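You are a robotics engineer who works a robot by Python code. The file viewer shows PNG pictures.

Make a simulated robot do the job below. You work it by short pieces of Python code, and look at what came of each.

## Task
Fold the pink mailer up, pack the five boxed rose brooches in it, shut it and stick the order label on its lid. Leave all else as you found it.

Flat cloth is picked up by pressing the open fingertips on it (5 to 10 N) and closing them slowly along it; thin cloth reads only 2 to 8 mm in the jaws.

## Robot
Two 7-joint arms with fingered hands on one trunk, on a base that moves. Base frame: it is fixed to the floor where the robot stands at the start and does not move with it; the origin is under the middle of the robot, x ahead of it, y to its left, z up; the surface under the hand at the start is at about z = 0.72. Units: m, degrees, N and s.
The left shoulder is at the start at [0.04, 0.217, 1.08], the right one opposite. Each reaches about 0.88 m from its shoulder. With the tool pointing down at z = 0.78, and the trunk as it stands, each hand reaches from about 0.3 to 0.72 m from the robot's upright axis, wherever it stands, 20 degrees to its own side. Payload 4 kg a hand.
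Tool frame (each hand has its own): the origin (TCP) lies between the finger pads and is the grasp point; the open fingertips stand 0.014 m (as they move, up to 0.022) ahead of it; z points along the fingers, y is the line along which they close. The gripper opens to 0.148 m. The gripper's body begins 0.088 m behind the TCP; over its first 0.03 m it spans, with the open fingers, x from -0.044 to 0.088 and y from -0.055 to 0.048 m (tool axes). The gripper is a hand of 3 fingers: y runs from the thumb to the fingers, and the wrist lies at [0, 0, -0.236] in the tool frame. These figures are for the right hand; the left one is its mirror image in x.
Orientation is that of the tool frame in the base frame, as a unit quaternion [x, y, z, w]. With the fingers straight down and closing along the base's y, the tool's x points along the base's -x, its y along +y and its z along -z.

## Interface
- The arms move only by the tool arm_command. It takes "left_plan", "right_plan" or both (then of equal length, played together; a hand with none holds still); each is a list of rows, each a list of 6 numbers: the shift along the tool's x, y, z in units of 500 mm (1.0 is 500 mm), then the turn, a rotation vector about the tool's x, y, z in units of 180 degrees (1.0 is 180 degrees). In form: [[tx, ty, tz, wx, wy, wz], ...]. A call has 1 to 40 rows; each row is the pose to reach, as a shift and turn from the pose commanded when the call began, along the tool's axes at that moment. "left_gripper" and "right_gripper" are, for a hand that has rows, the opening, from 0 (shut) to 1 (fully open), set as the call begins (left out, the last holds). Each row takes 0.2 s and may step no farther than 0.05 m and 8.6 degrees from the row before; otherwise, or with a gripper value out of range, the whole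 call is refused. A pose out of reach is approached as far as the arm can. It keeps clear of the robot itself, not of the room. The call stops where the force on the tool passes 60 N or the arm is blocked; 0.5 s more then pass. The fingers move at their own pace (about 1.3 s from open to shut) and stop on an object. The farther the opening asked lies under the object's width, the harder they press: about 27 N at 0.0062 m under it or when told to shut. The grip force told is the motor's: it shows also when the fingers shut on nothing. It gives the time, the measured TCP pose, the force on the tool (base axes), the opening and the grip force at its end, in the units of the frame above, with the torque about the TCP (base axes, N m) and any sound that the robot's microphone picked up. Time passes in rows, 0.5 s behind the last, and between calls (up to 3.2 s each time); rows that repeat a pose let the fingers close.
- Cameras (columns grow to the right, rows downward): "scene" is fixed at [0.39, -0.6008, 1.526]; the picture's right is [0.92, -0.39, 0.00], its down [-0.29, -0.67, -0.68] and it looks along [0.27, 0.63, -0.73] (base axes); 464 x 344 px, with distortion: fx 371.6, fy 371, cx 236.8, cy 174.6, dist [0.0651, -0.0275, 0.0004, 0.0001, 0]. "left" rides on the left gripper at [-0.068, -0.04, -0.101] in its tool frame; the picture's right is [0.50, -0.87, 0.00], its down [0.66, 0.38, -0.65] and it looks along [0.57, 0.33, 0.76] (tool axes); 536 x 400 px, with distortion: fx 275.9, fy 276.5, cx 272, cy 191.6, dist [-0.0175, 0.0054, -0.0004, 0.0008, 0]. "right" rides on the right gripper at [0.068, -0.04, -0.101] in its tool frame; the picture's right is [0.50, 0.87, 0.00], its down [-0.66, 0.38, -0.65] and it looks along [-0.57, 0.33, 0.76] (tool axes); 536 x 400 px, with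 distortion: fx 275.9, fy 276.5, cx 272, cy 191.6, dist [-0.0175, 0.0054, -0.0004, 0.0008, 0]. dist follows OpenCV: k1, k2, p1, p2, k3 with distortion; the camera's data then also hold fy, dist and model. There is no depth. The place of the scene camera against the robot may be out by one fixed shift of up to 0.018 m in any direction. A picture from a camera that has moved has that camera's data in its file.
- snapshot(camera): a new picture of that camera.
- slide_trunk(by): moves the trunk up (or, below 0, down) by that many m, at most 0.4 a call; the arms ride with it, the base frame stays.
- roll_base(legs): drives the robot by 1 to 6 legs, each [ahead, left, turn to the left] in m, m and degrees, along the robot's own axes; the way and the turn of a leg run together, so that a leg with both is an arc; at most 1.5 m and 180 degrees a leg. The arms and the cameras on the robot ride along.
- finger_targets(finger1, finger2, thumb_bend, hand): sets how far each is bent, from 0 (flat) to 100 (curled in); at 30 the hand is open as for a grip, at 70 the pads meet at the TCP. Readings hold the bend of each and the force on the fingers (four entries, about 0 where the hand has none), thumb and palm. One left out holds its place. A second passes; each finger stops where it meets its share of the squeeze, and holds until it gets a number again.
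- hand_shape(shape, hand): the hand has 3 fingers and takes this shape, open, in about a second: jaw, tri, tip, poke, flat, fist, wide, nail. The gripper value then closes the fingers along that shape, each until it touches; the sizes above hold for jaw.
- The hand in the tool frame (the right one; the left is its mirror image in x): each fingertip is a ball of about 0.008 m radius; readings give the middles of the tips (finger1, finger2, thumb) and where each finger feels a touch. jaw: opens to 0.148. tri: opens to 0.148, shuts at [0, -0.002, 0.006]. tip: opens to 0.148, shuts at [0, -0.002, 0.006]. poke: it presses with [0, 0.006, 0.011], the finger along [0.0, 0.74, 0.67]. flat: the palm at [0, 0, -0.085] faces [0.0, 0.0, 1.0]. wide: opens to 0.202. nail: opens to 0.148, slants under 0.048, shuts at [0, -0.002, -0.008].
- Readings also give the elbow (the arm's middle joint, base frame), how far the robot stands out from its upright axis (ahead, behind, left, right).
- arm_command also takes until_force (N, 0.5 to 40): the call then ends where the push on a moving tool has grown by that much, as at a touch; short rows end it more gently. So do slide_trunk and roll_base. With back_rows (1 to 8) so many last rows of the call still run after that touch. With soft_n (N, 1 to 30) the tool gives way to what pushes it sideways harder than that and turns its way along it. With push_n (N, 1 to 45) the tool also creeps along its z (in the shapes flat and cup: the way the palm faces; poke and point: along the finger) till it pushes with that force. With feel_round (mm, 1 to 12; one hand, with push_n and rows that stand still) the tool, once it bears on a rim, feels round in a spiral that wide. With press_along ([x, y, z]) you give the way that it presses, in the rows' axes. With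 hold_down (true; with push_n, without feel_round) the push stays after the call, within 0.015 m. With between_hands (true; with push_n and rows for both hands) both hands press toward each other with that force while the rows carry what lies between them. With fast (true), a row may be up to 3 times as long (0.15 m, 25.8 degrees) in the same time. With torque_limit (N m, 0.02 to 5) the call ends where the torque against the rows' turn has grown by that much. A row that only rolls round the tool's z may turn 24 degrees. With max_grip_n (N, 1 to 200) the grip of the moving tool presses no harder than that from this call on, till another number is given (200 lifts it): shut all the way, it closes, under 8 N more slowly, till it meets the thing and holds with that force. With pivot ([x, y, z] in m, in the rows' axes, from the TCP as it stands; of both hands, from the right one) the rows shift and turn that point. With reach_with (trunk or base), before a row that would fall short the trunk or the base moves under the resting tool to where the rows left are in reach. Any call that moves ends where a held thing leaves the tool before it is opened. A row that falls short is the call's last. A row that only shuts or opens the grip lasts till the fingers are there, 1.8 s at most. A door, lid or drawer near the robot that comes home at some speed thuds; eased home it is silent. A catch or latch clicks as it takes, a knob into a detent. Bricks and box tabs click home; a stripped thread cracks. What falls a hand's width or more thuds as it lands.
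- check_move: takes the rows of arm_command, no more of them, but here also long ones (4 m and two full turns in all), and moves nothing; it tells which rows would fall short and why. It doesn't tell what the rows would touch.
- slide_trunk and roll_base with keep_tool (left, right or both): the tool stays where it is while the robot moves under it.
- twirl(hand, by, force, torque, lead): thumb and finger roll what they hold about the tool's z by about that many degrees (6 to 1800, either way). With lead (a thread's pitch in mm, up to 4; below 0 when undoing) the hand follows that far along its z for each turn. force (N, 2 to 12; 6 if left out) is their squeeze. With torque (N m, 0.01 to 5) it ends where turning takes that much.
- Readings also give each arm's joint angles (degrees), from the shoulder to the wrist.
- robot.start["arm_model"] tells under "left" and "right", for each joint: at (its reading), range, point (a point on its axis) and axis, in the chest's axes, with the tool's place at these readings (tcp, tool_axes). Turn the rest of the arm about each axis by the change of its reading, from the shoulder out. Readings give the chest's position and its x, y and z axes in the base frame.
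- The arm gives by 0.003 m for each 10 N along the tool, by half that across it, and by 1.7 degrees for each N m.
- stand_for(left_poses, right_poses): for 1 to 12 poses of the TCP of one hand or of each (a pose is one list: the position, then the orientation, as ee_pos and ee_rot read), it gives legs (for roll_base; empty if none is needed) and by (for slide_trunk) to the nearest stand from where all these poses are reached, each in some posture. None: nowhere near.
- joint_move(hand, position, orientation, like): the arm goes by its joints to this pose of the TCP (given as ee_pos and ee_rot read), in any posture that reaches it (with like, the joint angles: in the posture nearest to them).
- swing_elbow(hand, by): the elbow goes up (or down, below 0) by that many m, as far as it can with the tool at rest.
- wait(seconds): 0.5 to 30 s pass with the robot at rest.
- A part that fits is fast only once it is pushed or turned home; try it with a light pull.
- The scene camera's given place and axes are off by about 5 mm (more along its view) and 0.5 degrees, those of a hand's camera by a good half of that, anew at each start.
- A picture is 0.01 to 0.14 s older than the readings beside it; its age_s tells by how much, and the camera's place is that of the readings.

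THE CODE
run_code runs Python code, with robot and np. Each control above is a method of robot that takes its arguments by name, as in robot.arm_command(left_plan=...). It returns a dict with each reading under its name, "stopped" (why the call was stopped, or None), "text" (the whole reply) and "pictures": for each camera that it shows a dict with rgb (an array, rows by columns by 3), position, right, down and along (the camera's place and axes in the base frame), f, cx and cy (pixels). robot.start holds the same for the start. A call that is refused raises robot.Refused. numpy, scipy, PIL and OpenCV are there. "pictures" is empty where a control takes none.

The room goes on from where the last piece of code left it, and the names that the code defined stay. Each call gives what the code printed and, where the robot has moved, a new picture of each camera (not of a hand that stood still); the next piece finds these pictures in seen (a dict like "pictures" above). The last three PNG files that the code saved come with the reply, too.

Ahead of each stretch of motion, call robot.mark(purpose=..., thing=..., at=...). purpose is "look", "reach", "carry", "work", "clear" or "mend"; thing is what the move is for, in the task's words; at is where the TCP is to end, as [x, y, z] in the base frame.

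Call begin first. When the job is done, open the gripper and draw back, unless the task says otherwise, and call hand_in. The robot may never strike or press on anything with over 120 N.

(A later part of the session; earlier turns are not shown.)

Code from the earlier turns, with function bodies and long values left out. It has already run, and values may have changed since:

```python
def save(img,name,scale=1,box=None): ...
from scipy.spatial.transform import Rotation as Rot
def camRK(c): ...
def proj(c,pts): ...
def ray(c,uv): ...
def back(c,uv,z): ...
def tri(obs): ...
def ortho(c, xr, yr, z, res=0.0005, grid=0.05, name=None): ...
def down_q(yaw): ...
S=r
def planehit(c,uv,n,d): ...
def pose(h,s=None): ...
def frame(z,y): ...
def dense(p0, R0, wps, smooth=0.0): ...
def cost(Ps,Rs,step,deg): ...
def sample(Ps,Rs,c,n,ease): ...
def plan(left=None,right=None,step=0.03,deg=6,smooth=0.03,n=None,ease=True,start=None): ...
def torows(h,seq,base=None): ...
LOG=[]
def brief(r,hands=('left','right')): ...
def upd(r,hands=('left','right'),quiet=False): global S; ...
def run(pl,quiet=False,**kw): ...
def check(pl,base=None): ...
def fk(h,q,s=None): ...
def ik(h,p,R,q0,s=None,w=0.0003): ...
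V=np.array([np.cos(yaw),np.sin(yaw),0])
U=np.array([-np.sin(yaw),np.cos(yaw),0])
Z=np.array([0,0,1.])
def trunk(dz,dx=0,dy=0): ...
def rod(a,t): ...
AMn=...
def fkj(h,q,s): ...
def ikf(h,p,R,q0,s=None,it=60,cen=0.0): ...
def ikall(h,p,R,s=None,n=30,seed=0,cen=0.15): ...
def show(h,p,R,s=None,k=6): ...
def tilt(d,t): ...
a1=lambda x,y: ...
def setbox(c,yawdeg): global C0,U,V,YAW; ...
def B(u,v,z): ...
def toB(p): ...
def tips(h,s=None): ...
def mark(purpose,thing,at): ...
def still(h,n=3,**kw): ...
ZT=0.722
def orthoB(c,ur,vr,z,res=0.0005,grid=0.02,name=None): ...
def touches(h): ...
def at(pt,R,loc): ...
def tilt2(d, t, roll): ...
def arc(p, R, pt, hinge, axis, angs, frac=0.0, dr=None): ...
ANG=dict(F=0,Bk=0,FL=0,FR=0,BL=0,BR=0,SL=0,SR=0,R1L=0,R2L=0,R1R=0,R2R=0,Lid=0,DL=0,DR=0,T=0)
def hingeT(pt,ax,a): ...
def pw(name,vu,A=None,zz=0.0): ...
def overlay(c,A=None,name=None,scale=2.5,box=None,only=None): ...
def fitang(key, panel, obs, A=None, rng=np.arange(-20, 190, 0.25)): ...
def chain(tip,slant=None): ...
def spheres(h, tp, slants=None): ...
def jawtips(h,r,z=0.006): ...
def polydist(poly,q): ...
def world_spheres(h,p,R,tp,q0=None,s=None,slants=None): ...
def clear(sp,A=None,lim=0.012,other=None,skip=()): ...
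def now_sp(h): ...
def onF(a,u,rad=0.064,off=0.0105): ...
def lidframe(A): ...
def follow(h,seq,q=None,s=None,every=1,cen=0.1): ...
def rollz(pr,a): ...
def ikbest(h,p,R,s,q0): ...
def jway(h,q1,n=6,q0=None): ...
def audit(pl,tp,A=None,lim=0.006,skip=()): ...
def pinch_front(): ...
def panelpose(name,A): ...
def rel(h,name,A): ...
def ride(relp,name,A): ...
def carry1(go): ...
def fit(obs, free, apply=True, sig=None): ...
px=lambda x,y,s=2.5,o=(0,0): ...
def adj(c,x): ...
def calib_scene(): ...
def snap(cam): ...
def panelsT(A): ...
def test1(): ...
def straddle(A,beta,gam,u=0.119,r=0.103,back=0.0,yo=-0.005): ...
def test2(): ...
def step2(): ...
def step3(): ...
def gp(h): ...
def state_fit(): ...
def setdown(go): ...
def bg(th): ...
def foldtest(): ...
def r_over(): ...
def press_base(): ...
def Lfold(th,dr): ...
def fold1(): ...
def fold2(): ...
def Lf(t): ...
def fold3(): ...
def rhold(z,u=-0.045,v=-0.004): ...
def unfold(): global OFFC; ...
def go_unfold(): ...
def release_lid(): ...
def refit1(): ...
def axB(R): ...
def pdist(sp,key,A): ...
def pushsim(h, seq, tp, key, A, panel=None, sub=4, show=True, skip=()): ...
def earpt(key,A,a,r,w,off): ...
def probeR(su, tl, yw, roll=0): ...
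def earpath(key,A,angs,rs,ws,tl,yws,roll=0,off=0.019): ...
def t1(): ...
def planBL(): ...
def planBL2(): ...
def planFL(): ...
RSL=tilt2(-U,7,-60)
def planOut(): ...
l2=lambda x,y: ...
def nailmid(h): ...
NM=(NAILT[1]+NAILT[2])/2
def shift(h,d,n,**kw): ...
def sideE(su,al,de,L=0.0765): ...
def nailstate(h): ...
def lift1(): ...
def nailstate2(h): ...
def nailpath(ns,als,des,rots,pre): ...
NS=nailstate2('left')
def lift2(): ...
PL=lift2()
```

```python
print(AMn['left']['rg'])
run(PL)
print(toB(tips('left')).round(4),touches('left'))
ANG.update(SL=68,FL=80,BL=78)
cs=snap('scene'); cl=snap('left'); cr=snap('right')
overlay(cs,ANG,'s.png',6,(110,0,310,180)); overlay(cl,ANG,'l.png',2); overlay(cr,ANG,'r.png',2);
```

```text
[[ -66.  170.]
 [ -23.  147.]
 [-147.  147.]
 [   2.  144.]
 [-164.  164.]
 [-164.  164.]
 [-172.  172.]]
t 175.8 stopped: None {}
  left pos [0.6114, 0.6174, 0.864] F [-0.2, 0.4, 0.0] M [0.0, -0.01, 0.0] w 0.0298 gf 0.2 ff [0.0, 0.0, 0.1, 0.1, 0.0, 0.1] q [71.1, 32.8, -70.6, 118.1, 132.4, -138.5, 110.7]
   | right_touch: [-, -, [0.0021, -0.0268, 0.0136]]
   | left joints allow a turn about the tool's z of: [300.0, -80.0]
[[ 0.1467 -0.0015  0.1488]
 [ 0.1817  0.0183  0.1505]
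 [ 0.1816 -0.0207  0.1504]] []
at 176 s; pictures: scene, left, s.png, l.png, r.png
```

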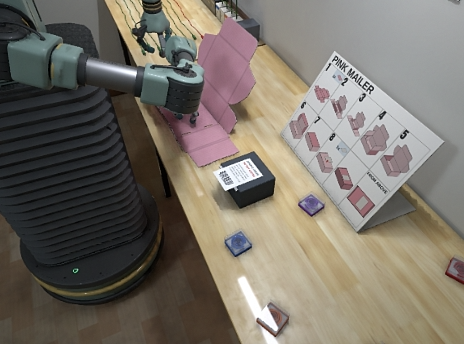

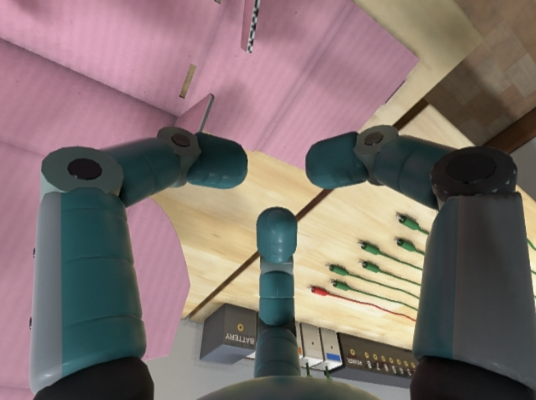

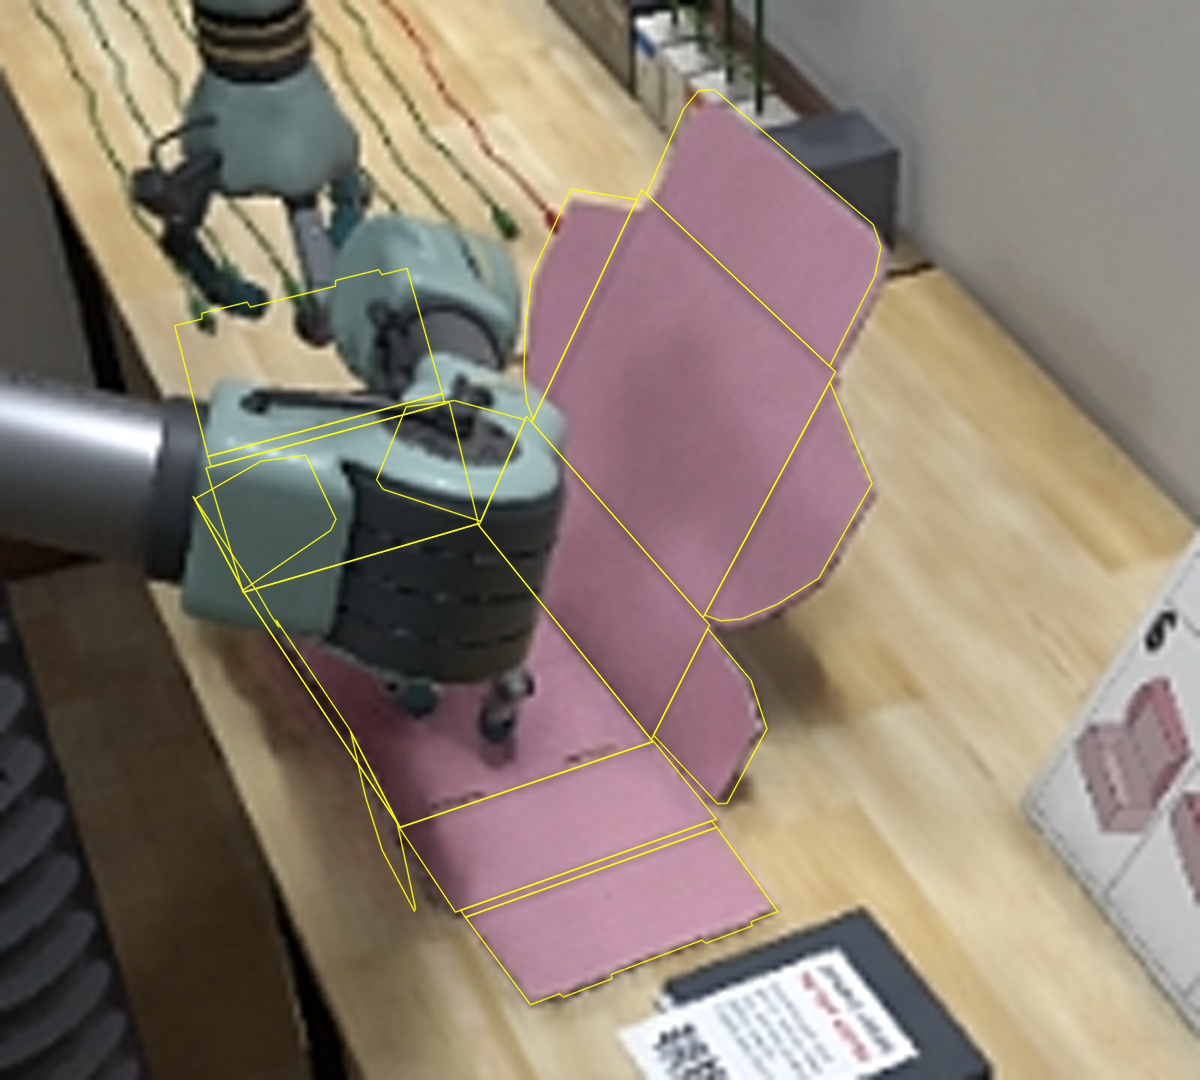

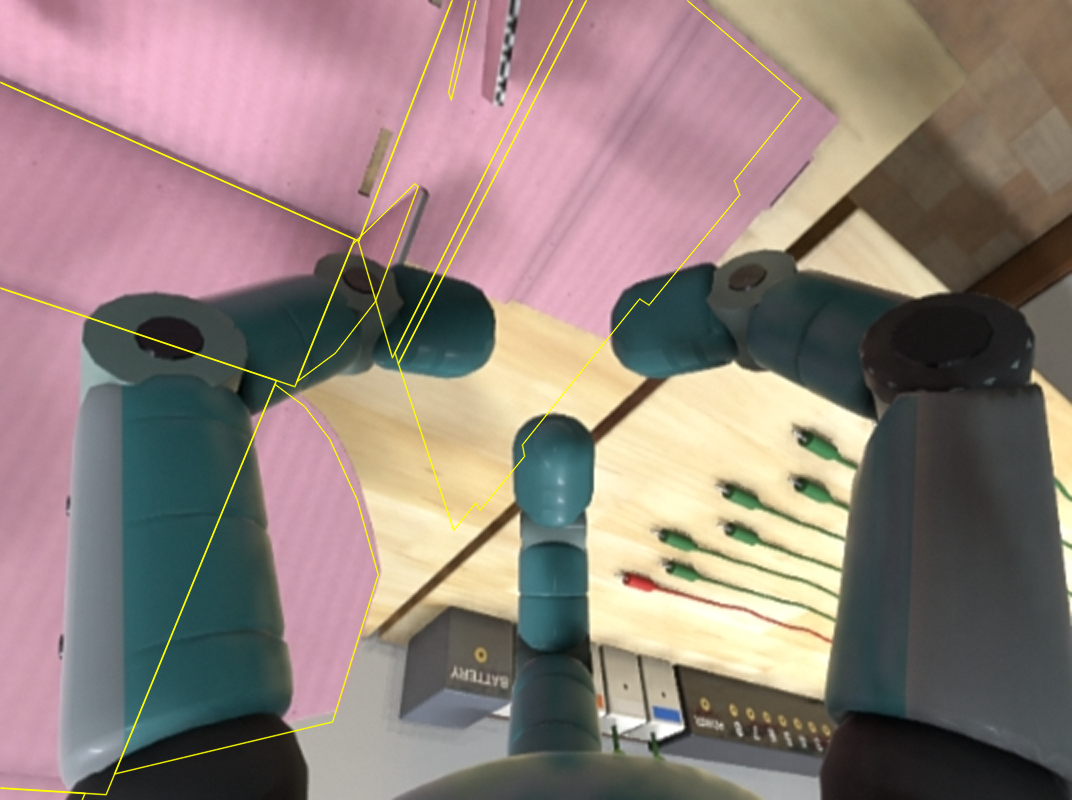

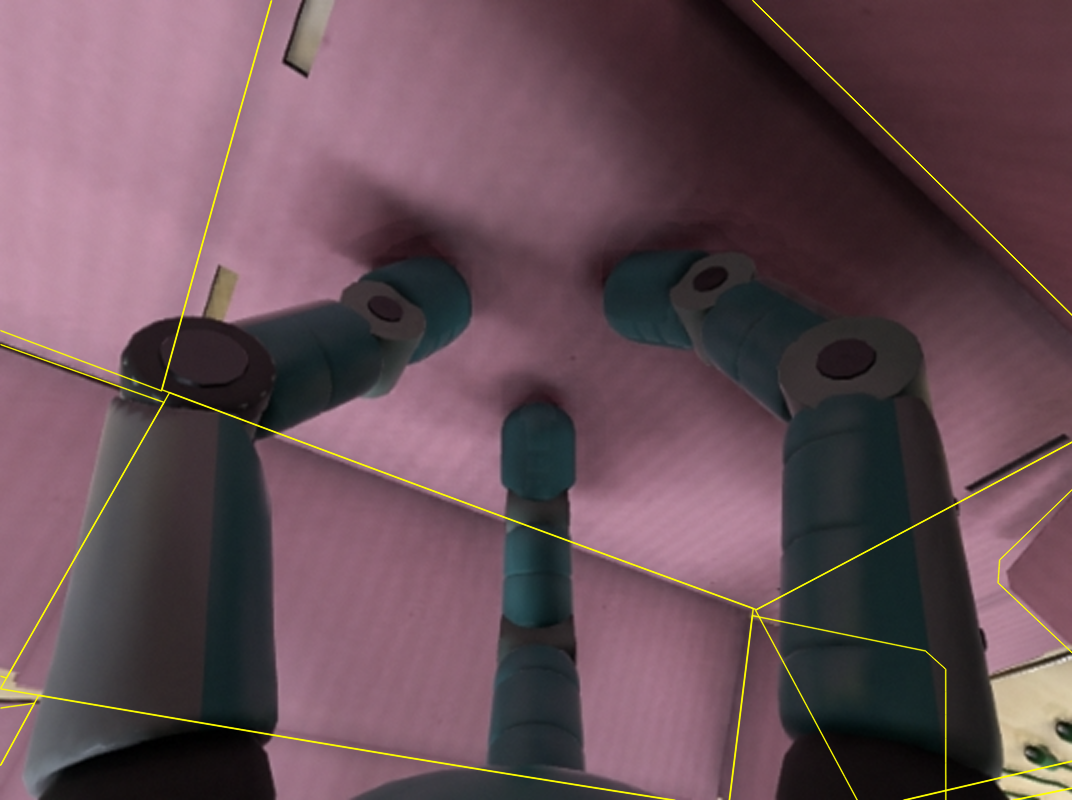

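```python
save(cl['rgb'],'l0.png',4,(160,0,460,200))
def refit2():
    l=lambda x,y:px(x,y,2)
    obs=[(cl,l(837,118),'R2L',(-0.071,0.275)),(cl,l(508,300),'SL',(0.077,0.1955)),(cl,l(808,162),'R2L',(-0.054,0.278)),(cl,l(590,325),'R2L',[(0.074,0.2015),(0.071,0.275)]),
         (cl,l(498,103),'FL',(-0.133,0.19)),(cl,l(423,188),'BL',(0.084,0.19))]
    ANG.update(SL=10)
    fit(obs,['SL','FL','BL'])
refit2()
overlay(cl,ANG,'l.png',2);
```

```text
fit [0.6315 0.4483] 6.35 {'SL': 0.5, 'FL': 69.4, 'BL': 76.5} res [-4.3  2.  -4.   2.4 -2.6 -0.5 -5.4 -0.6  3.9 -0.4  0.5]
at 176 s; pictures: l0.png, l.png
```

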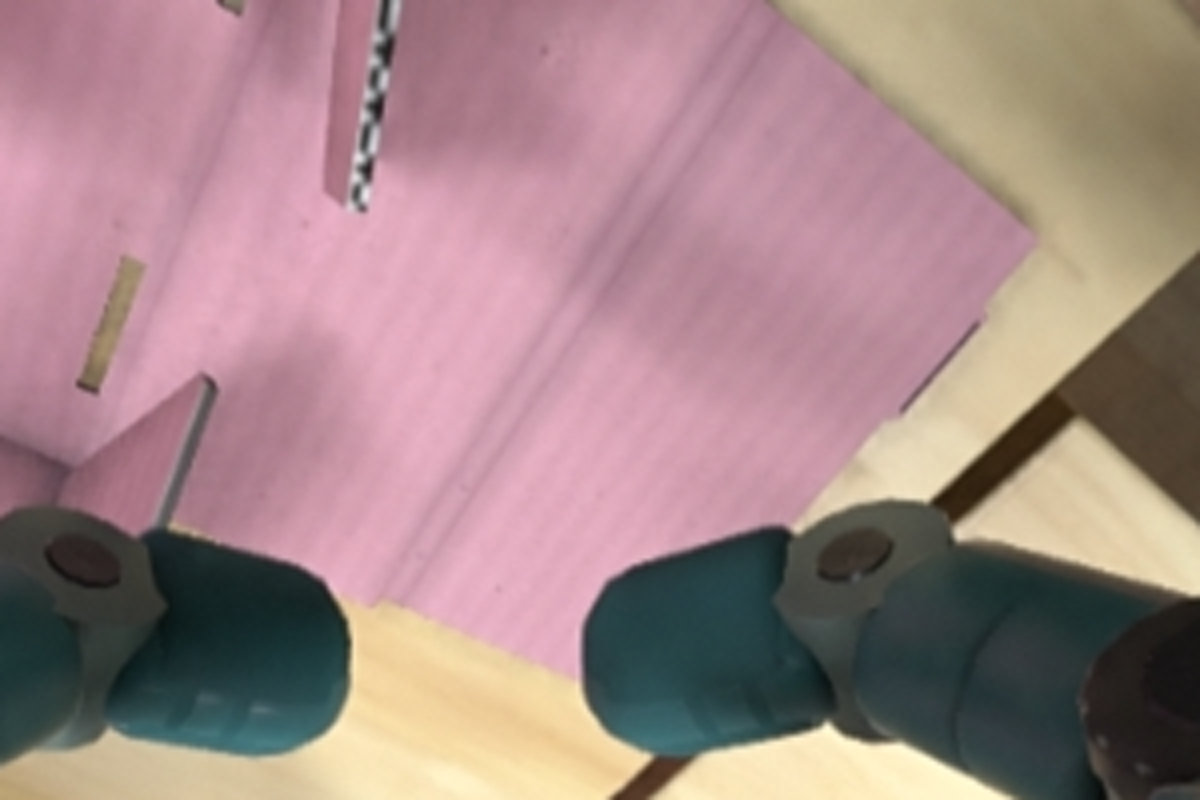

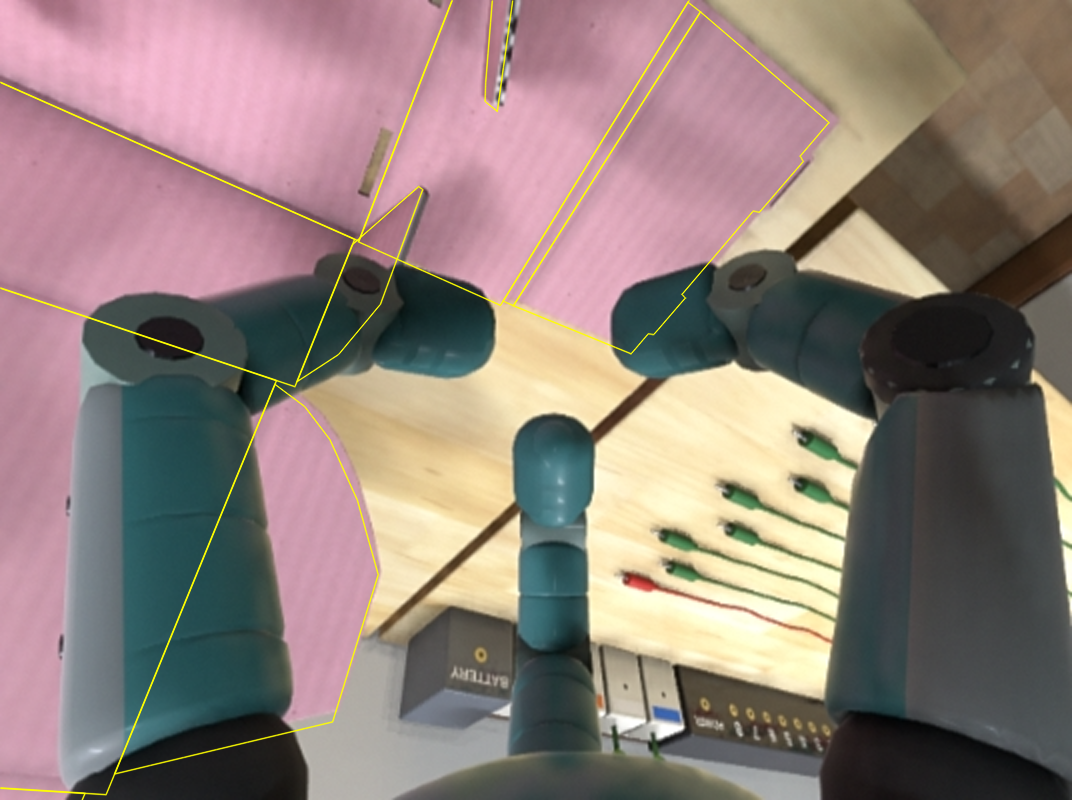

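```python
def camat(c,h,s_from,s_to):
    p0,R0=pose(h,s_from); p1,R1=pose(h,s_to); D=R1*R0.inv(); c2=dict(c)
    c2['position']=p1+D.apply(np.array(c['position'])-p0)
    for k in ('right','down','along'): c2[k]=D.apply(np.array(c[k]))
    return c2
def diag():
    r12=[r for r in LOG if abs(r['t']-172.4)<0.05][0]; r0=[r for r in LOG if abs(r['t']-168.6)<0.05][0]
    c12=camat(cl,'left',S,r12); c0=camat(cl,'left',S,r0)
    l=lambda x,y:px(x,y,2)
    print('flat: corners',toB(back(c0,[(401,38),(223,262)],ZT)).round(4),'roll',toB(back(c0,[(125,20),(100,115),(134,20)],ZT)).round(4))
    for al,de in ((11.5,0),(8,7),(5,13),(2,19),(15,-7),(18,-13)):
        A=dict(ANG,SL=al,R1L=de/2,R2L=de/2)
        f=lambda pn,q:(proj(c12,pw(pn,q,A)+0.0035*U-0.003*V)*2+0.5).round(0).tolist()
        print(al,de,'corners',f('R2L',[(-0.071,0.275),(0.071,0.275)]),'roll',f('R1L',[(-0.02,0.1985),(0.02,0.1985),(0.074,0.1985)]),'SL edge',f('SL',[(0.077,0.15)]))
diag()
```

```text
flat: corners [[ 0.2776 -0.0724  0.    ]
 [ 0.2773  0.0684  0.    ]] roll [[ 0.1964 -0.0296  0.    ]
 [ 0.1941  0.0116  0.    ]
 [ 0.1992 -0.0313  0.    ]]
11.5 0 corners [[813.0, 78.0], [456.0, 528.0]] roll [[316.0, 97.0], [273.0, 255.0], [233.0, 399.0]] SL edge [[86.0, 315.0]]
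8 7 corners [[811.0, 76.0], [455.0, 527.0]] roll [[328.0, 94.0], [284.0, 248.0], [244.0, 390.0]] SL edge [[91.0, 313.0]]
5 13 corners [[808.0, 74.0], [453.0, 525.0]] roll [[337.0, 91.0], [292.0, 242.0], [251.0, 383.0]] SL edge [[96.0, 310.0]]
2 19 corners [[802.0, 70.0], [450.0, 523.0]] roll [[345.0, 88.0], [300.0, 237.0], [258.0, 375.0]] SL edge [[100.0, 308.0]]
15 -7 corners [[811.0, 77.0], [455.0, 527.0]] roll [[302.0, 99.0], [259.0, 261.0], [222.0, 407.0]] SL edge [[80.0, 318.0]]
18 -13 corners [[808.0, 74.0], [453.0, 526.0]] roll [[288.0, 100.0], [247.0, 266.0], [211.0, 414.0]] SL edge [[75.0, 320.0]]
at 176 s; pictures: none, as the robot has not moved
```

```python
ANG.update(SL=0,FL=70,BL=75)
mark('mend','left side flap of the pink mailer',B(0.275,0,0))
def down2():
    R=Rot.from_rotvec(Z*np.radians(0.8))*RSL
    a=plan(left=[at(B(0.275,-0.001,0.06),R,NM),at(B(0.291,-0.001,0.02),R,NM)],step=0.022,smooth=0.016)
    b=[at(B(0.291,-0.001,z),R,NM) for z in (0.014,0.010,0.008,0.0072)]
    return {'left':a['left']+b}
PL=down2(); run(PL)
print(toB(tips('left')).round(4))
shift('left',-0.009*U,7,push_n=2.5)
print(toB(tips('left')).round(4),touches('left'))
```

```text
t 178.6 stopped: None {}
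  left pos [0.6002, 0.7249, 0.7237] F [-0.6, 0.0, 0.0] M [0.02, 0.0, 0.01] w 0.0298 gf 0.0 ff [0.1, 0.0, 0.1, 0.0, 0.0, 0.0] q [28.3, 42.6, -35.8, 114.4, 102.8, -127.7, 69.0]
   | right_touch: [-, -, [0.0026, -0.0274, 0.0141]]
   | left joints allow a turn about the tool's z of: [250.0, -100.0]
[[ 0.2563 -0.0003  0.0126]
 [ 0.2915  0.0189  0.008 ]
 [ 0.2906 -0.0201  0.0081]]
t 180.3 stopped: None {}
  left pos [0.6018, 0.7191, 0.7214] F [0.2, 3.7, 3.6] M [0.04, 0.05, -0.05] w 0.0303 gf 0.0 ff [0.4, 0.5, 0.0, 0.1, 4.7, 0.0] q [28.6, 41.6, -36.7, 114.0, 101.9, -127.8, 69.5]
   | left_touch: [[-0.0149, 0.0106, -0.0003], [0.0178, 0.0051, -0.0011], [0.0, -0.0206, -0.001]]
   | right_touch: [-, -, [0.002, -0.0282, 0.0149]]
   | left joints allow a turn about the tool's z of: [250.0, -100.0]
[[ 0.2503  0.0006  0.0102]
 [ 0.2852  0.02    0.0074]
 [ 0.2846 -0.0192  0.0058]] [array([0.2544, 0.0025, 0.0018]), array([ 0.2856,  0.0135, -0.001 ]), array([ 0.2824, -0.0176, -0.0008])]
at 180 s; pictures: scene, left
```

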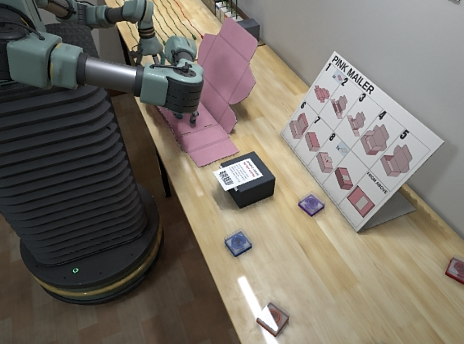

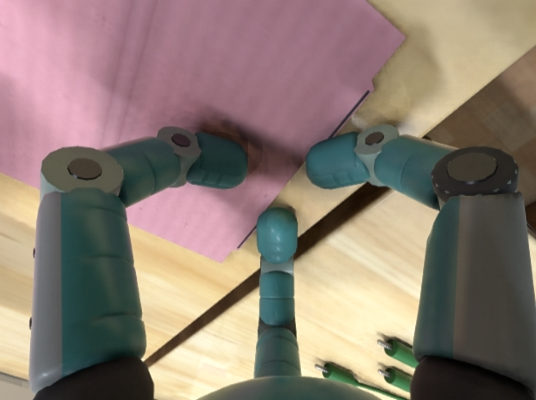

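```python
def ns3(h,loc):
    p,R=pose(h); su=1 if h=='left' else -1; t=toB(p+R.apply(loc)); print('edge point',t.round(4))
    return dict(loc=loc,R=R,dv=V*t[1],su=su,L=su*t[0]-0.2015)
NS=ns3('left',NS['loc'])
def liftA():
    de=np.array([0,1,3,6,10,14,19,24,30,36,42,48,54]); al=de*0.2
    return {'left':nailpath(NS,al,de,de*0.06,[0.001]+[0.0013]*12)}
PL=liftA(); print([toB(p).round(4) for p,R in PL['left']][::3])
mark('work','left side wall of the pink mailer',PL['left'][-1][0])
run(PL)
print(toB(tips('left')).round(4),touches('left'), S['right_force'])
ANG.update(SL=10.8,R1L=27,R2L=27)
cs=snap('scene'); cl=snap('left')
overlay(cl,ANG,'l.png',2);
```

```text
edge point [ 0.2775  0.0009 -0.0007]
[array([ 0.2714,  0.0004, -0.0008]), array([0.2705, 0.0004, 0.0107]), array([0.2649, 0.0004, 0.0346]), array([0.2495, 0.0004, 0.0625]), array([0.2252, 0.0004, 0.0846])]
t 183.5 stopped: None {}
  left pos [0.6066, 0.6702, 0.8051] F [0.4, 0.1, 0.3] M [0.02, -0.01, 0.01] w 0.0301 gf 0.0 ff [0.0, 0.0, 0.0, 0.0, 0.1, 0.0] q [50.6, 41.3, -53.9, 120.3, 119.4, -135.3, 94.1]
   | right_touch: [-, -, [0.0014, -0.0282, 0.0136]]
   | left joints allow a turn about the tool's z of: [280.0, -90.0]
[[ 0.2007 -0.0001  0.0927]
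 [ 0.2355  0.0193  0.0918]
 [ 0.2352 -0.0199  0.0901]] [] [-2.3, -0.3, 18.9]
at 183 s; pictures: scene, left, l.png
```

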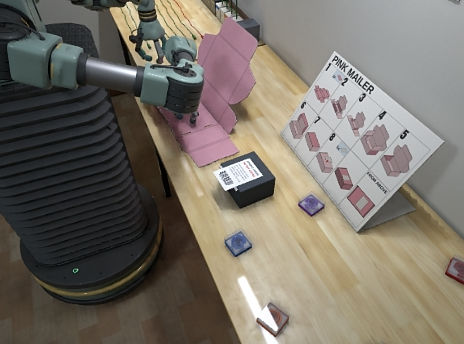

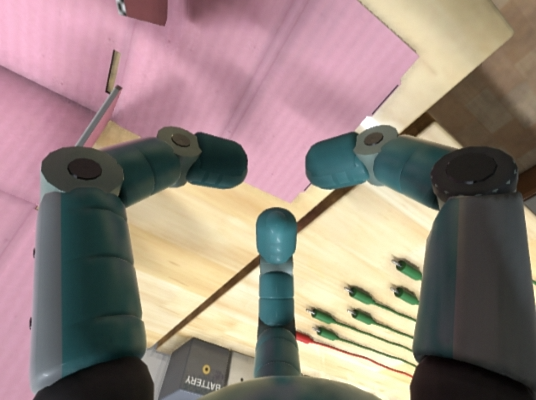

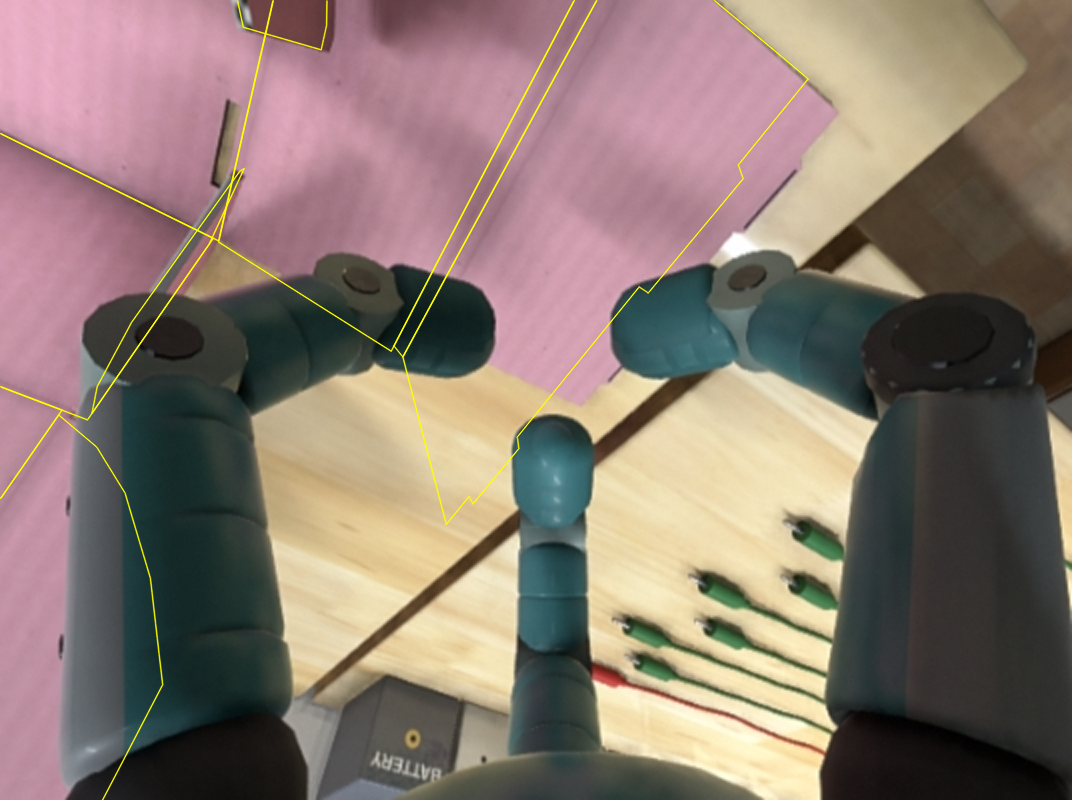

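```python
ANG.update(SL=0,R1L=0,R2L=0)
orthoB(cl,(0.10,0.31),(-0.1,0.1),0.0,res=0.00025,grid=0.01,name='o.png');
def d3():
    l=lambda x,y:px(x,y,2)
    print(toB(back(cl,[l(836,112),l(573,404)],ZT)).round(4))
    # same corners from the other poses, for height
    r0=[r for r in LOG if abs(r['t']-180.3)<0.05][0]; c0=camat(cl,'left',S,r0)
    print(toB(back(c0,[(406,39),(223,262)],ZT)).round(4))
d3()
overlay(cs,ANG,'s.png',8,(110,20,230,130));
```

```text
[[ 0.278  -0.0721  0.    ]
 [ 0.275   0.0712  0.    ]]
[[ 0.2799 -0.0708  0.    ]
 [ 0.2799  0.0716  0.    ]]
at 183 s; pictures: o.png, s.png
```

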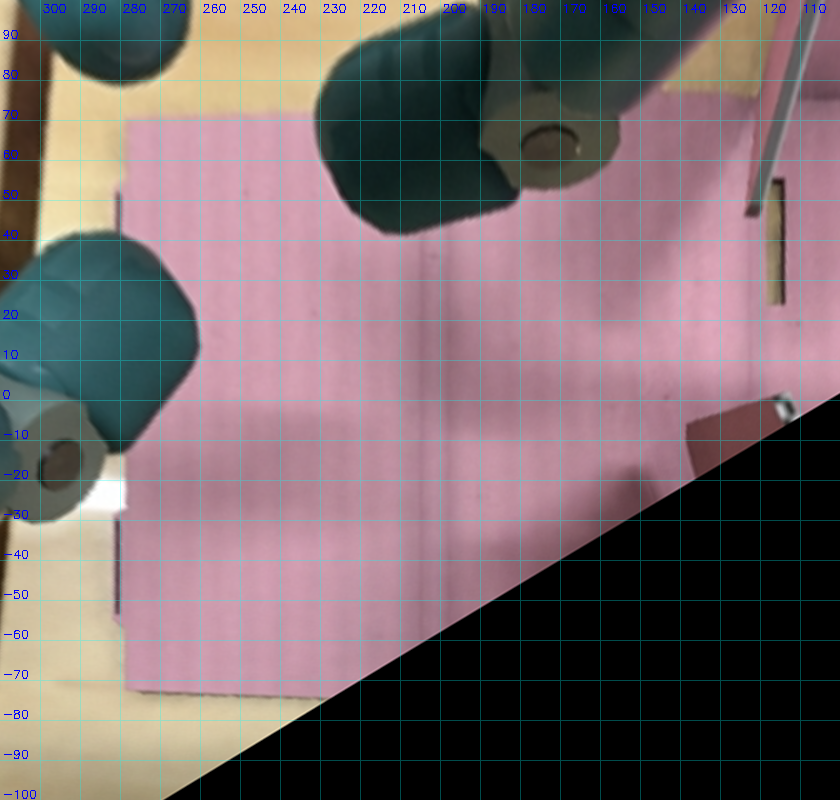

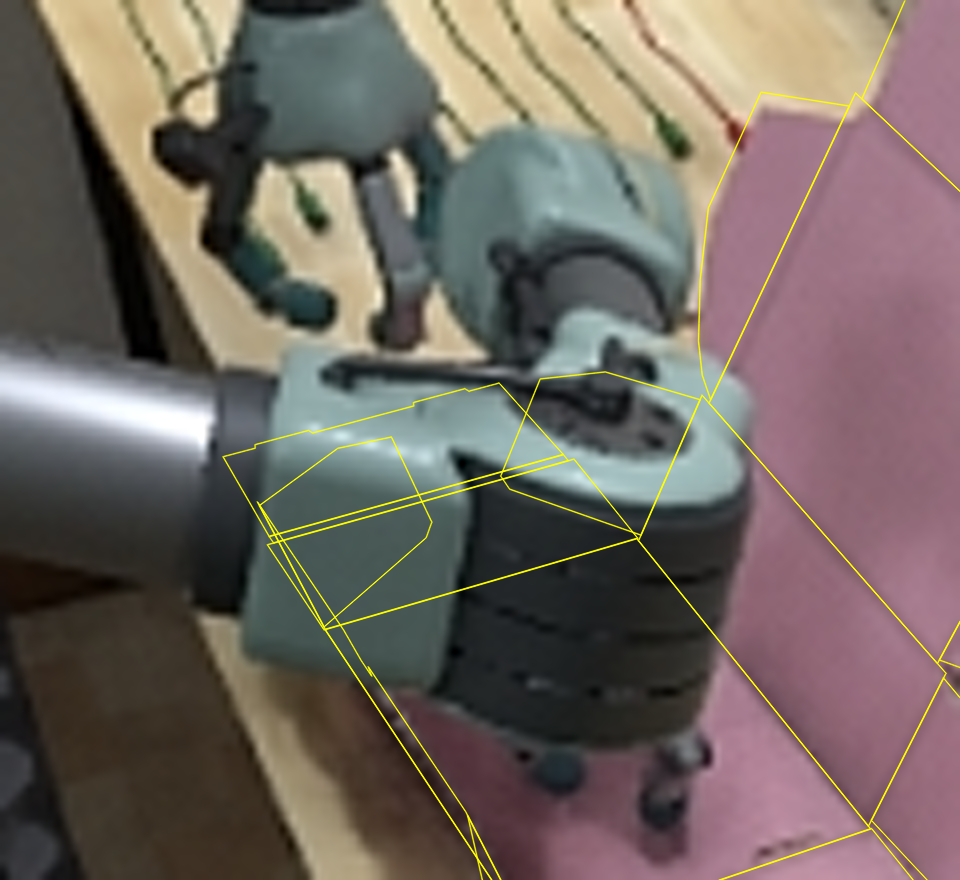

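```python
mark('mend','left side flap of the pink mailer',B(0.275,0,0))
def down3():
    R=Rot.from_rotvec(Z*np.radians(-1.0))*tilt2(-U,8,-60)
    a=plan(left=[at(B(0.28,-0.001,0.05),R,NM),at(B(0.291,-0.001,0.02),R,NM)],step=0.02,smooth=0.016)
    b=[at(B(0.291,-0.001,z),R,NM) for z in (0.014,0.010,0.008,0.0068)]
    return {'left':a['left']+b}
PL=down3(); run(PL)
print(toB(tips('left')).round(4))
shift('left',-0.009*U,8,push_n=2.5)
print(toB(tips('left')).round(4),touches('left'))
save(snap('left')['rgb'],'l.png',4,(170,20,430,280))
```

```text
t 185.7 stopped: None {}
  left pos [0.5992, 0.7237, 0.7228] F [0.3, 0.3, 0.3] M [0.01, 0.0, 0.01] w 0.0301 gf 0.0 ff [0.0, 0.1, 0.0, 0.0, 0.1, 0.0] q [26.7, 42.5, -34.0, 114.5, 102.3, -126.6, 65.3]
   | right_touch: [[0.0255, 0.0101, 0.0151], -, [0.0022, -0.0269, 0.014]]
   | left joints allow a turn about the tool's z of: [250.0, -110.0]
[[ 0.2555 -0.0022  0.0121]
 [ 0.2898  0.0188  0.0079]
 [ 0.2902 -0.0209  0.0069]]
t 188.0 stopped: None {}
  left pos [0.6002, 0.717, 0.7213] F [0.3, 4.4, 3.6] M [0.07, 0.0, -0.03] w 0.0299 gf 0.1 ff [0.0, 2.8, 0.1, 0.1, 3.6, 0.1] q [27.4, 41.6, -35.2, 114.3, 101.7, -126.8, 66.4]
   | left_touch: [-, [0.0158, 0.0066, -0.0006], [-0.0002, -0.0221, -0.0001]]
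   | right_touch: [[0.0242, 0.0086, 0.0145], -, [0.003, -0.0286, 0.0146]]
   | left joints allow a turn about the tool's z of: [250.0, -110.0]
[[ 0.2487 -0.002   0.0106]
 [ 0.283   0.0179  0.0058]
 [ 0.2835 -0.0207  0.0053]] [None, array([ 0.2807,  0.0124, -0.0015]), array([ 0.2816, -0.0205, -0.0022])]
at 188 s; pictures: scene, left, l.png
```

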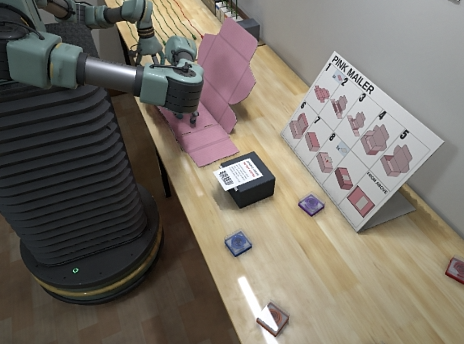

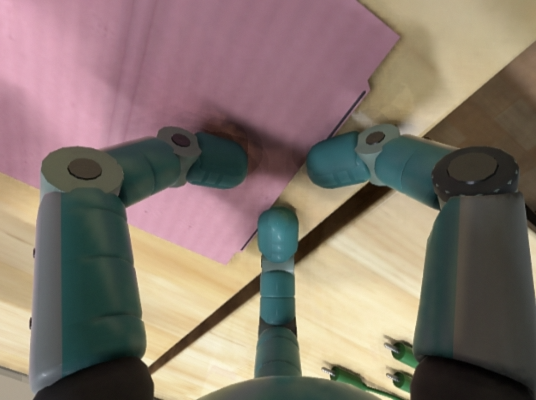

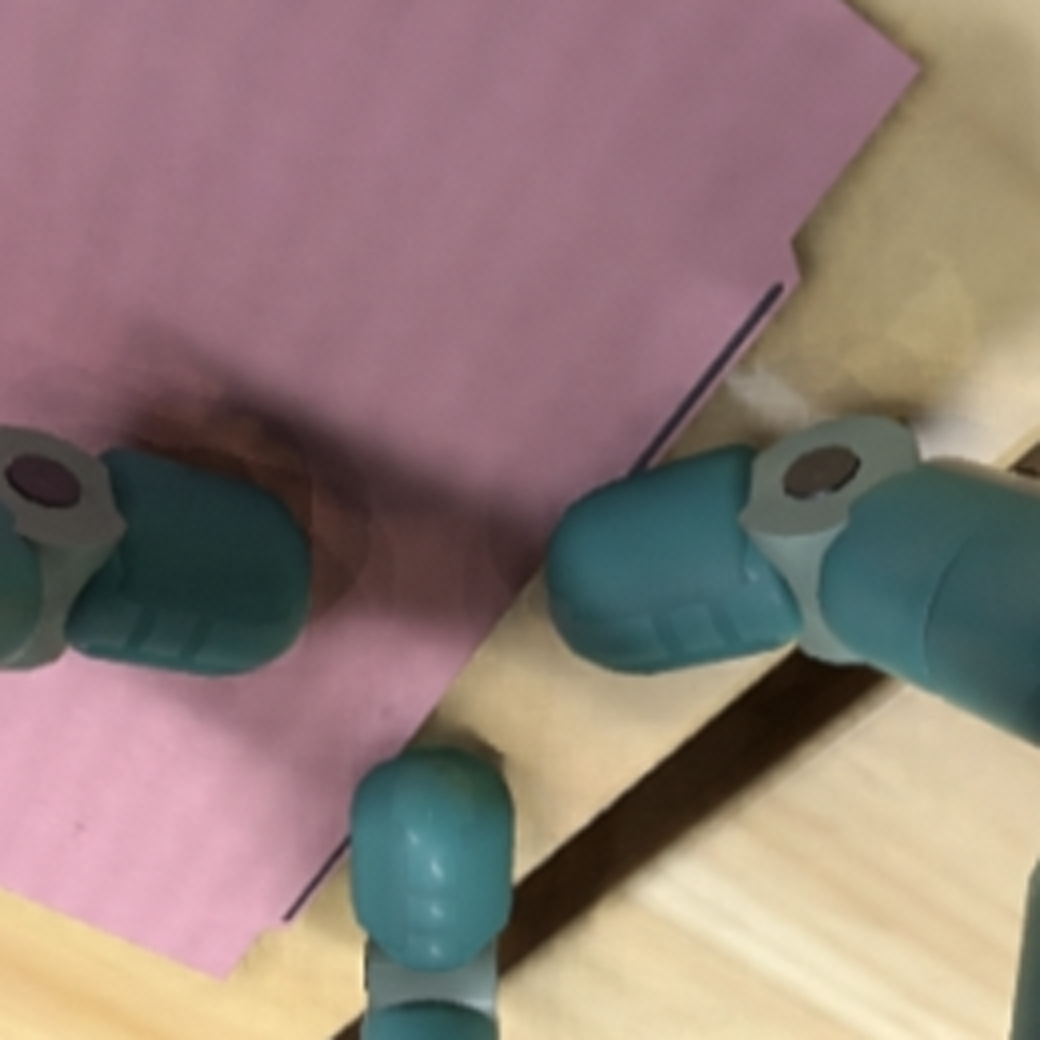

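```python
def rows_rel(h,ds,rots=None,**kw):
    # ds: (u,v,z) shifts from the commanded pose; rots: turn about V toward the box (deg)
    p,R=pose(h); su=1 if h=='left' else -1; rows=[]
    for i,d in enumerate(ds):
        w=np.zeros(3) if rots is None else R.inv().apply(su*V*np.radians(rots[i]))/np.pi
        rows.append(list(map(float,np.r_[R.inv().apply(d[0]*U+d[1]*V+d[2]*Z)/0.5,w])))
    return upd(robot.arm_command(**{h+'_plan':rows},**kw),(h,))
def FB(h): f=np.array(S[h+'_force']); return np.round([f@U,f@V,f@Z],1)
mark('work','left side wall of the pink mailer',B(0.22,0,0.085))
rows_rel('left',[(-0.0006,0,0),(-0.001,0,0.0015),(-0.0011,0,0.004),(-0.0012,0,0.007),(-0.0015,0,0.011),(-0.002,0,0.016),(-0.002,0,0.016),(-0.002,0,0.016)])
print(toB(tips('left')).round(4),touches('left'),FB('left'))
cl=snap('left'); CA=[cl]
orthoB(cl,(0.12,0.31),(-0.1,0.1),0.0,res=0.00025,grid=0.01,name='o.png');
```

```text
t 189.8 stopped: None {}
  left pos [0.5993, 0.7155, 0.737] F [-0.5, 5.3, 0.9] M [0.02, -0.02, 0.05] w 0.0301 gf 0.0 ff [0.0, 3.3, 0.0, 0.0, 1.7, 0.0] q [30.0, 43.0, -36.9, 116.0, 104.6, -127.6, 69.4]
   | left_mean force: [-0.81, 5.15, 0.08]
   | left_touch: [-, [0.0137, 0.0145, 0.0005], [-0.0048, -0.0181, -0.0007]]
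   | right_mean force: [-2.75, -1.43, 19.96]
   | right_touch: [[0.0252, 0.0102, 0.0154], -, [0.0021, -0.0282, 0.0145]]
   | left joints allow a turn about the tool's z of: [250.0, -100.0]
[[ 0.2473 -0.0031  0.0262]
 [ 0.2822  0.0183  0.0211]
 [ 0.2821 -0.0217  0.021 ]] [None, array([0.2733, 0.017 , 0.0139]), array([ 0.2743, -0.0204,  0.0149])] [5.3 0.1 0.9]
at 190 s; pictures: scene, left, o.png
```

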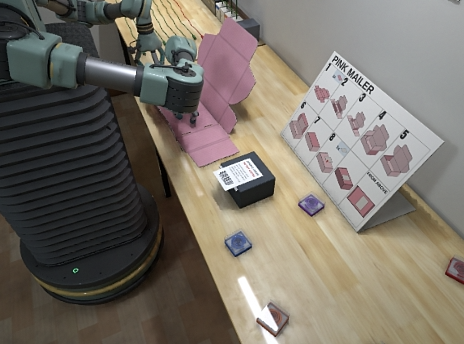

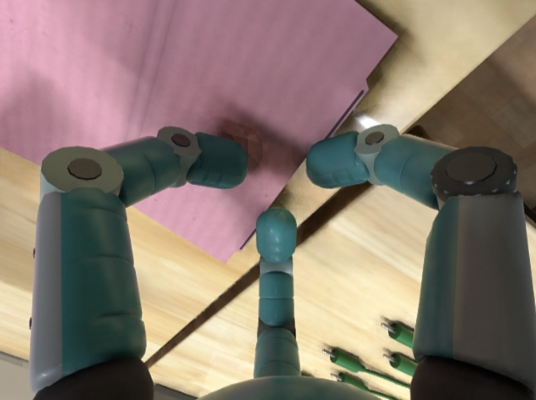

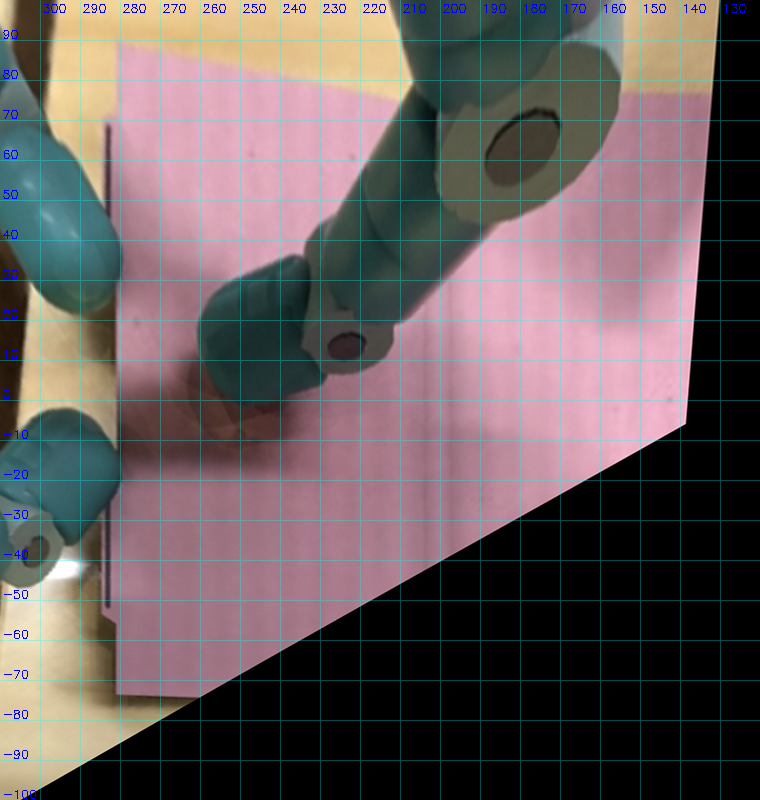

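```python
def rollE(de,L=0.073,c=0.0015):
    d=np.radians(de); return np.array([0.006*np.cos(d/2)+L*np.cos(d)-c*np.cos(d),0,0.006*np.sin(d/2)+L*np.sin(d)-1.5*c*np.sin(d)])
def rollarc(h,d0,d1,n,extra=0.0,hold=2,**kw):
    su=1 if h=='left' else -1; ds=[]
    for i,de in enumerate(np.linspace(d0,d1,n+1)[1:]):
        e=rollE(de,0.073-extra*min(1,(i+1)/3))-rollE(d0); ds.append(e*[su,1,1])
    return rows_rel(h,ds+[ds[-1]]*hold,**kw)
def rollinfo(h,de):
    f=np.array(S.get(h+'_mean force',S[h+'_force'])); su=1 if h=='left' else -1; d=np.radians(de); fu,fz=su*f@U,f[2]
    print('in-plane %.1f normal %.1f'%(fu*np.cos(d)+fz*np.sin(d),fu*np.sin(d)-fz*np.cos(d)),toB(tips(h)).round(4).tolist(),[None if t is None else t.round(4).tolist() for t in touches(h)])
rollarc('left',11.3,42,8,extra=0.0005); rollinfo('left',42)
ANG.update(SL=0,R1L=21,R2L=21)
cl=snap('left'); CA.append(cl); overlay(cl,ANG,'l.png',2);
```

```text
t 192.5 stopped: None {}
  left pos [0.6018, 0.6991, 0.7736] F [-1.1, 6.7, 3.4] M [0.04, 0.05, -0.12] w 0.0291 gf 0.1 ff [0.0, 1.0, 0.0, 0.0, 6.5, 0.0] q [37.5, 43.4, -41.7, 118.8, 112.0, -131.0, 78.3]
   | left_mean force: [-0.11, 6.24, 3.17]
   | left_touch: [-, [0.0126, 0.0119, -0.0017], [-0.0047, -0.0184, 0.0006]]
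   | right_mean force: [-2.12, -1.69, 19.77]
   | right_touch: [-, -, [0.001, -0.0276, 0.0142]]
   | left joints allow a turn about the tool's z of: [260.0, -100.0]
in-plane 6.7 normal 1.8 [[0.2307, -0.0025, 0.0628], [0.2647, 0.0173, 0.0595], [0.2656, -0.021, 0.0576]] [None, [0.2574, 0.0149, 0.0527], [0.2579, -0.02, 0.0502]]
at 192 s; pictures: scene, left, l.png
```

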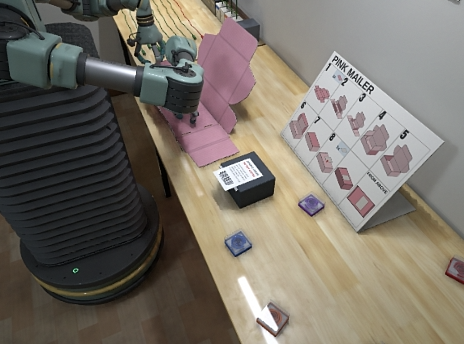

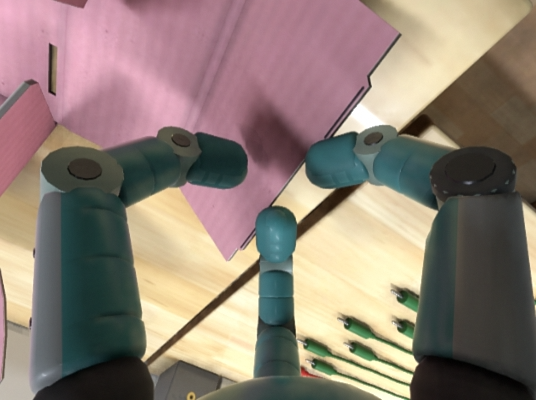

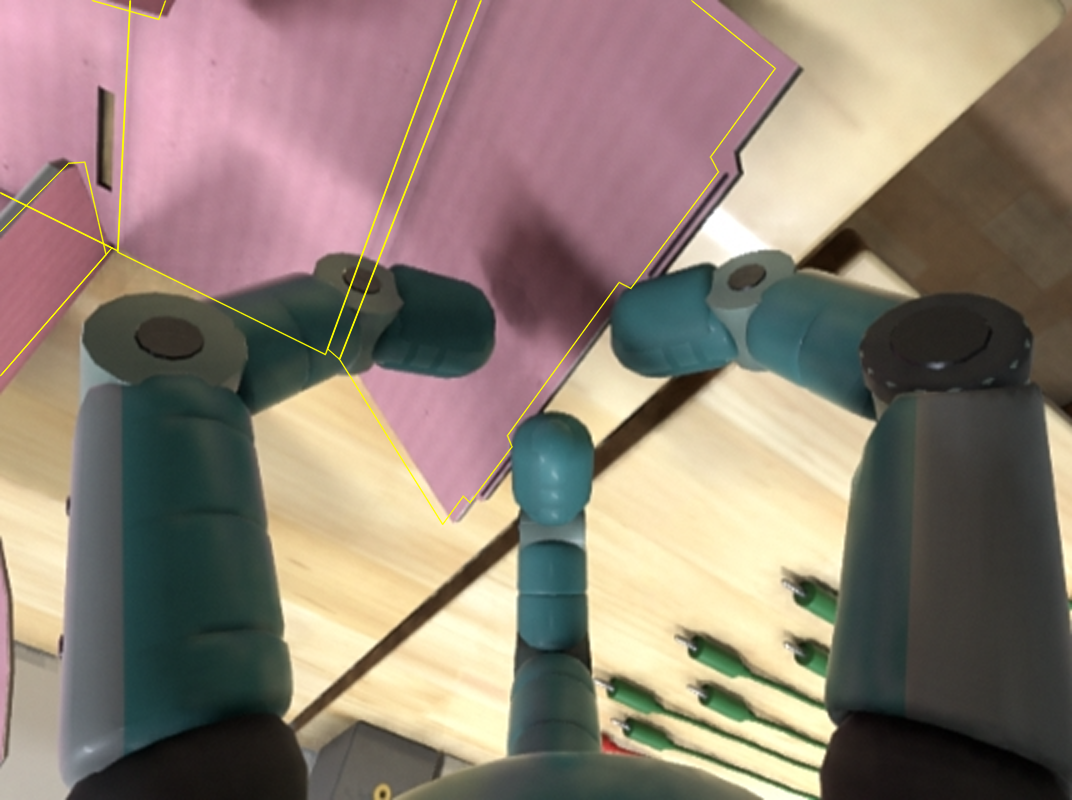

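```python
rollarc('left',42,85,9,extra=0.0); rollinfo('left',85)
ANG.update(SL=0,R1L=42.5,R2L=42.5)
cl=snap('left'); CA.append(cl); overlay(cl,ANG,'l.png',2);
```

```text
t 194.8 stopped: None {}
  left pos [0.6079, 0.6475, 0.7965] F [0.3, 0.2, -0.1] M [0.01, 0.01, -0.02] w 0.0302 gf 0.0 ff [0.0, 0.0, 0.0, 0.0, 0.0, 0.0] q [45.8, 38.7, -49.2, 119.5, 115.7, -132.9, 88.8]
   | left_mean force: [-0.31, -0.04, 0.08]
   | right_mean force: [-1.78, -1.08, 20.3]
   | right_touch: [[0.0238, 0.0079, 0.0149], -, [0.0015, -0.0283, 0.0148]]
   | left joints allow a turn about the tool's z of: [270.0, -90.0]
in-plane 0.1 normal -0.0 [[0.1788, -0.002, 0.0858], [0.2131, 0.0193, 0.0817], [0.2136, -0.0207, 0.0805]] []
at 195 s; pictures: scene, left, l.png
```

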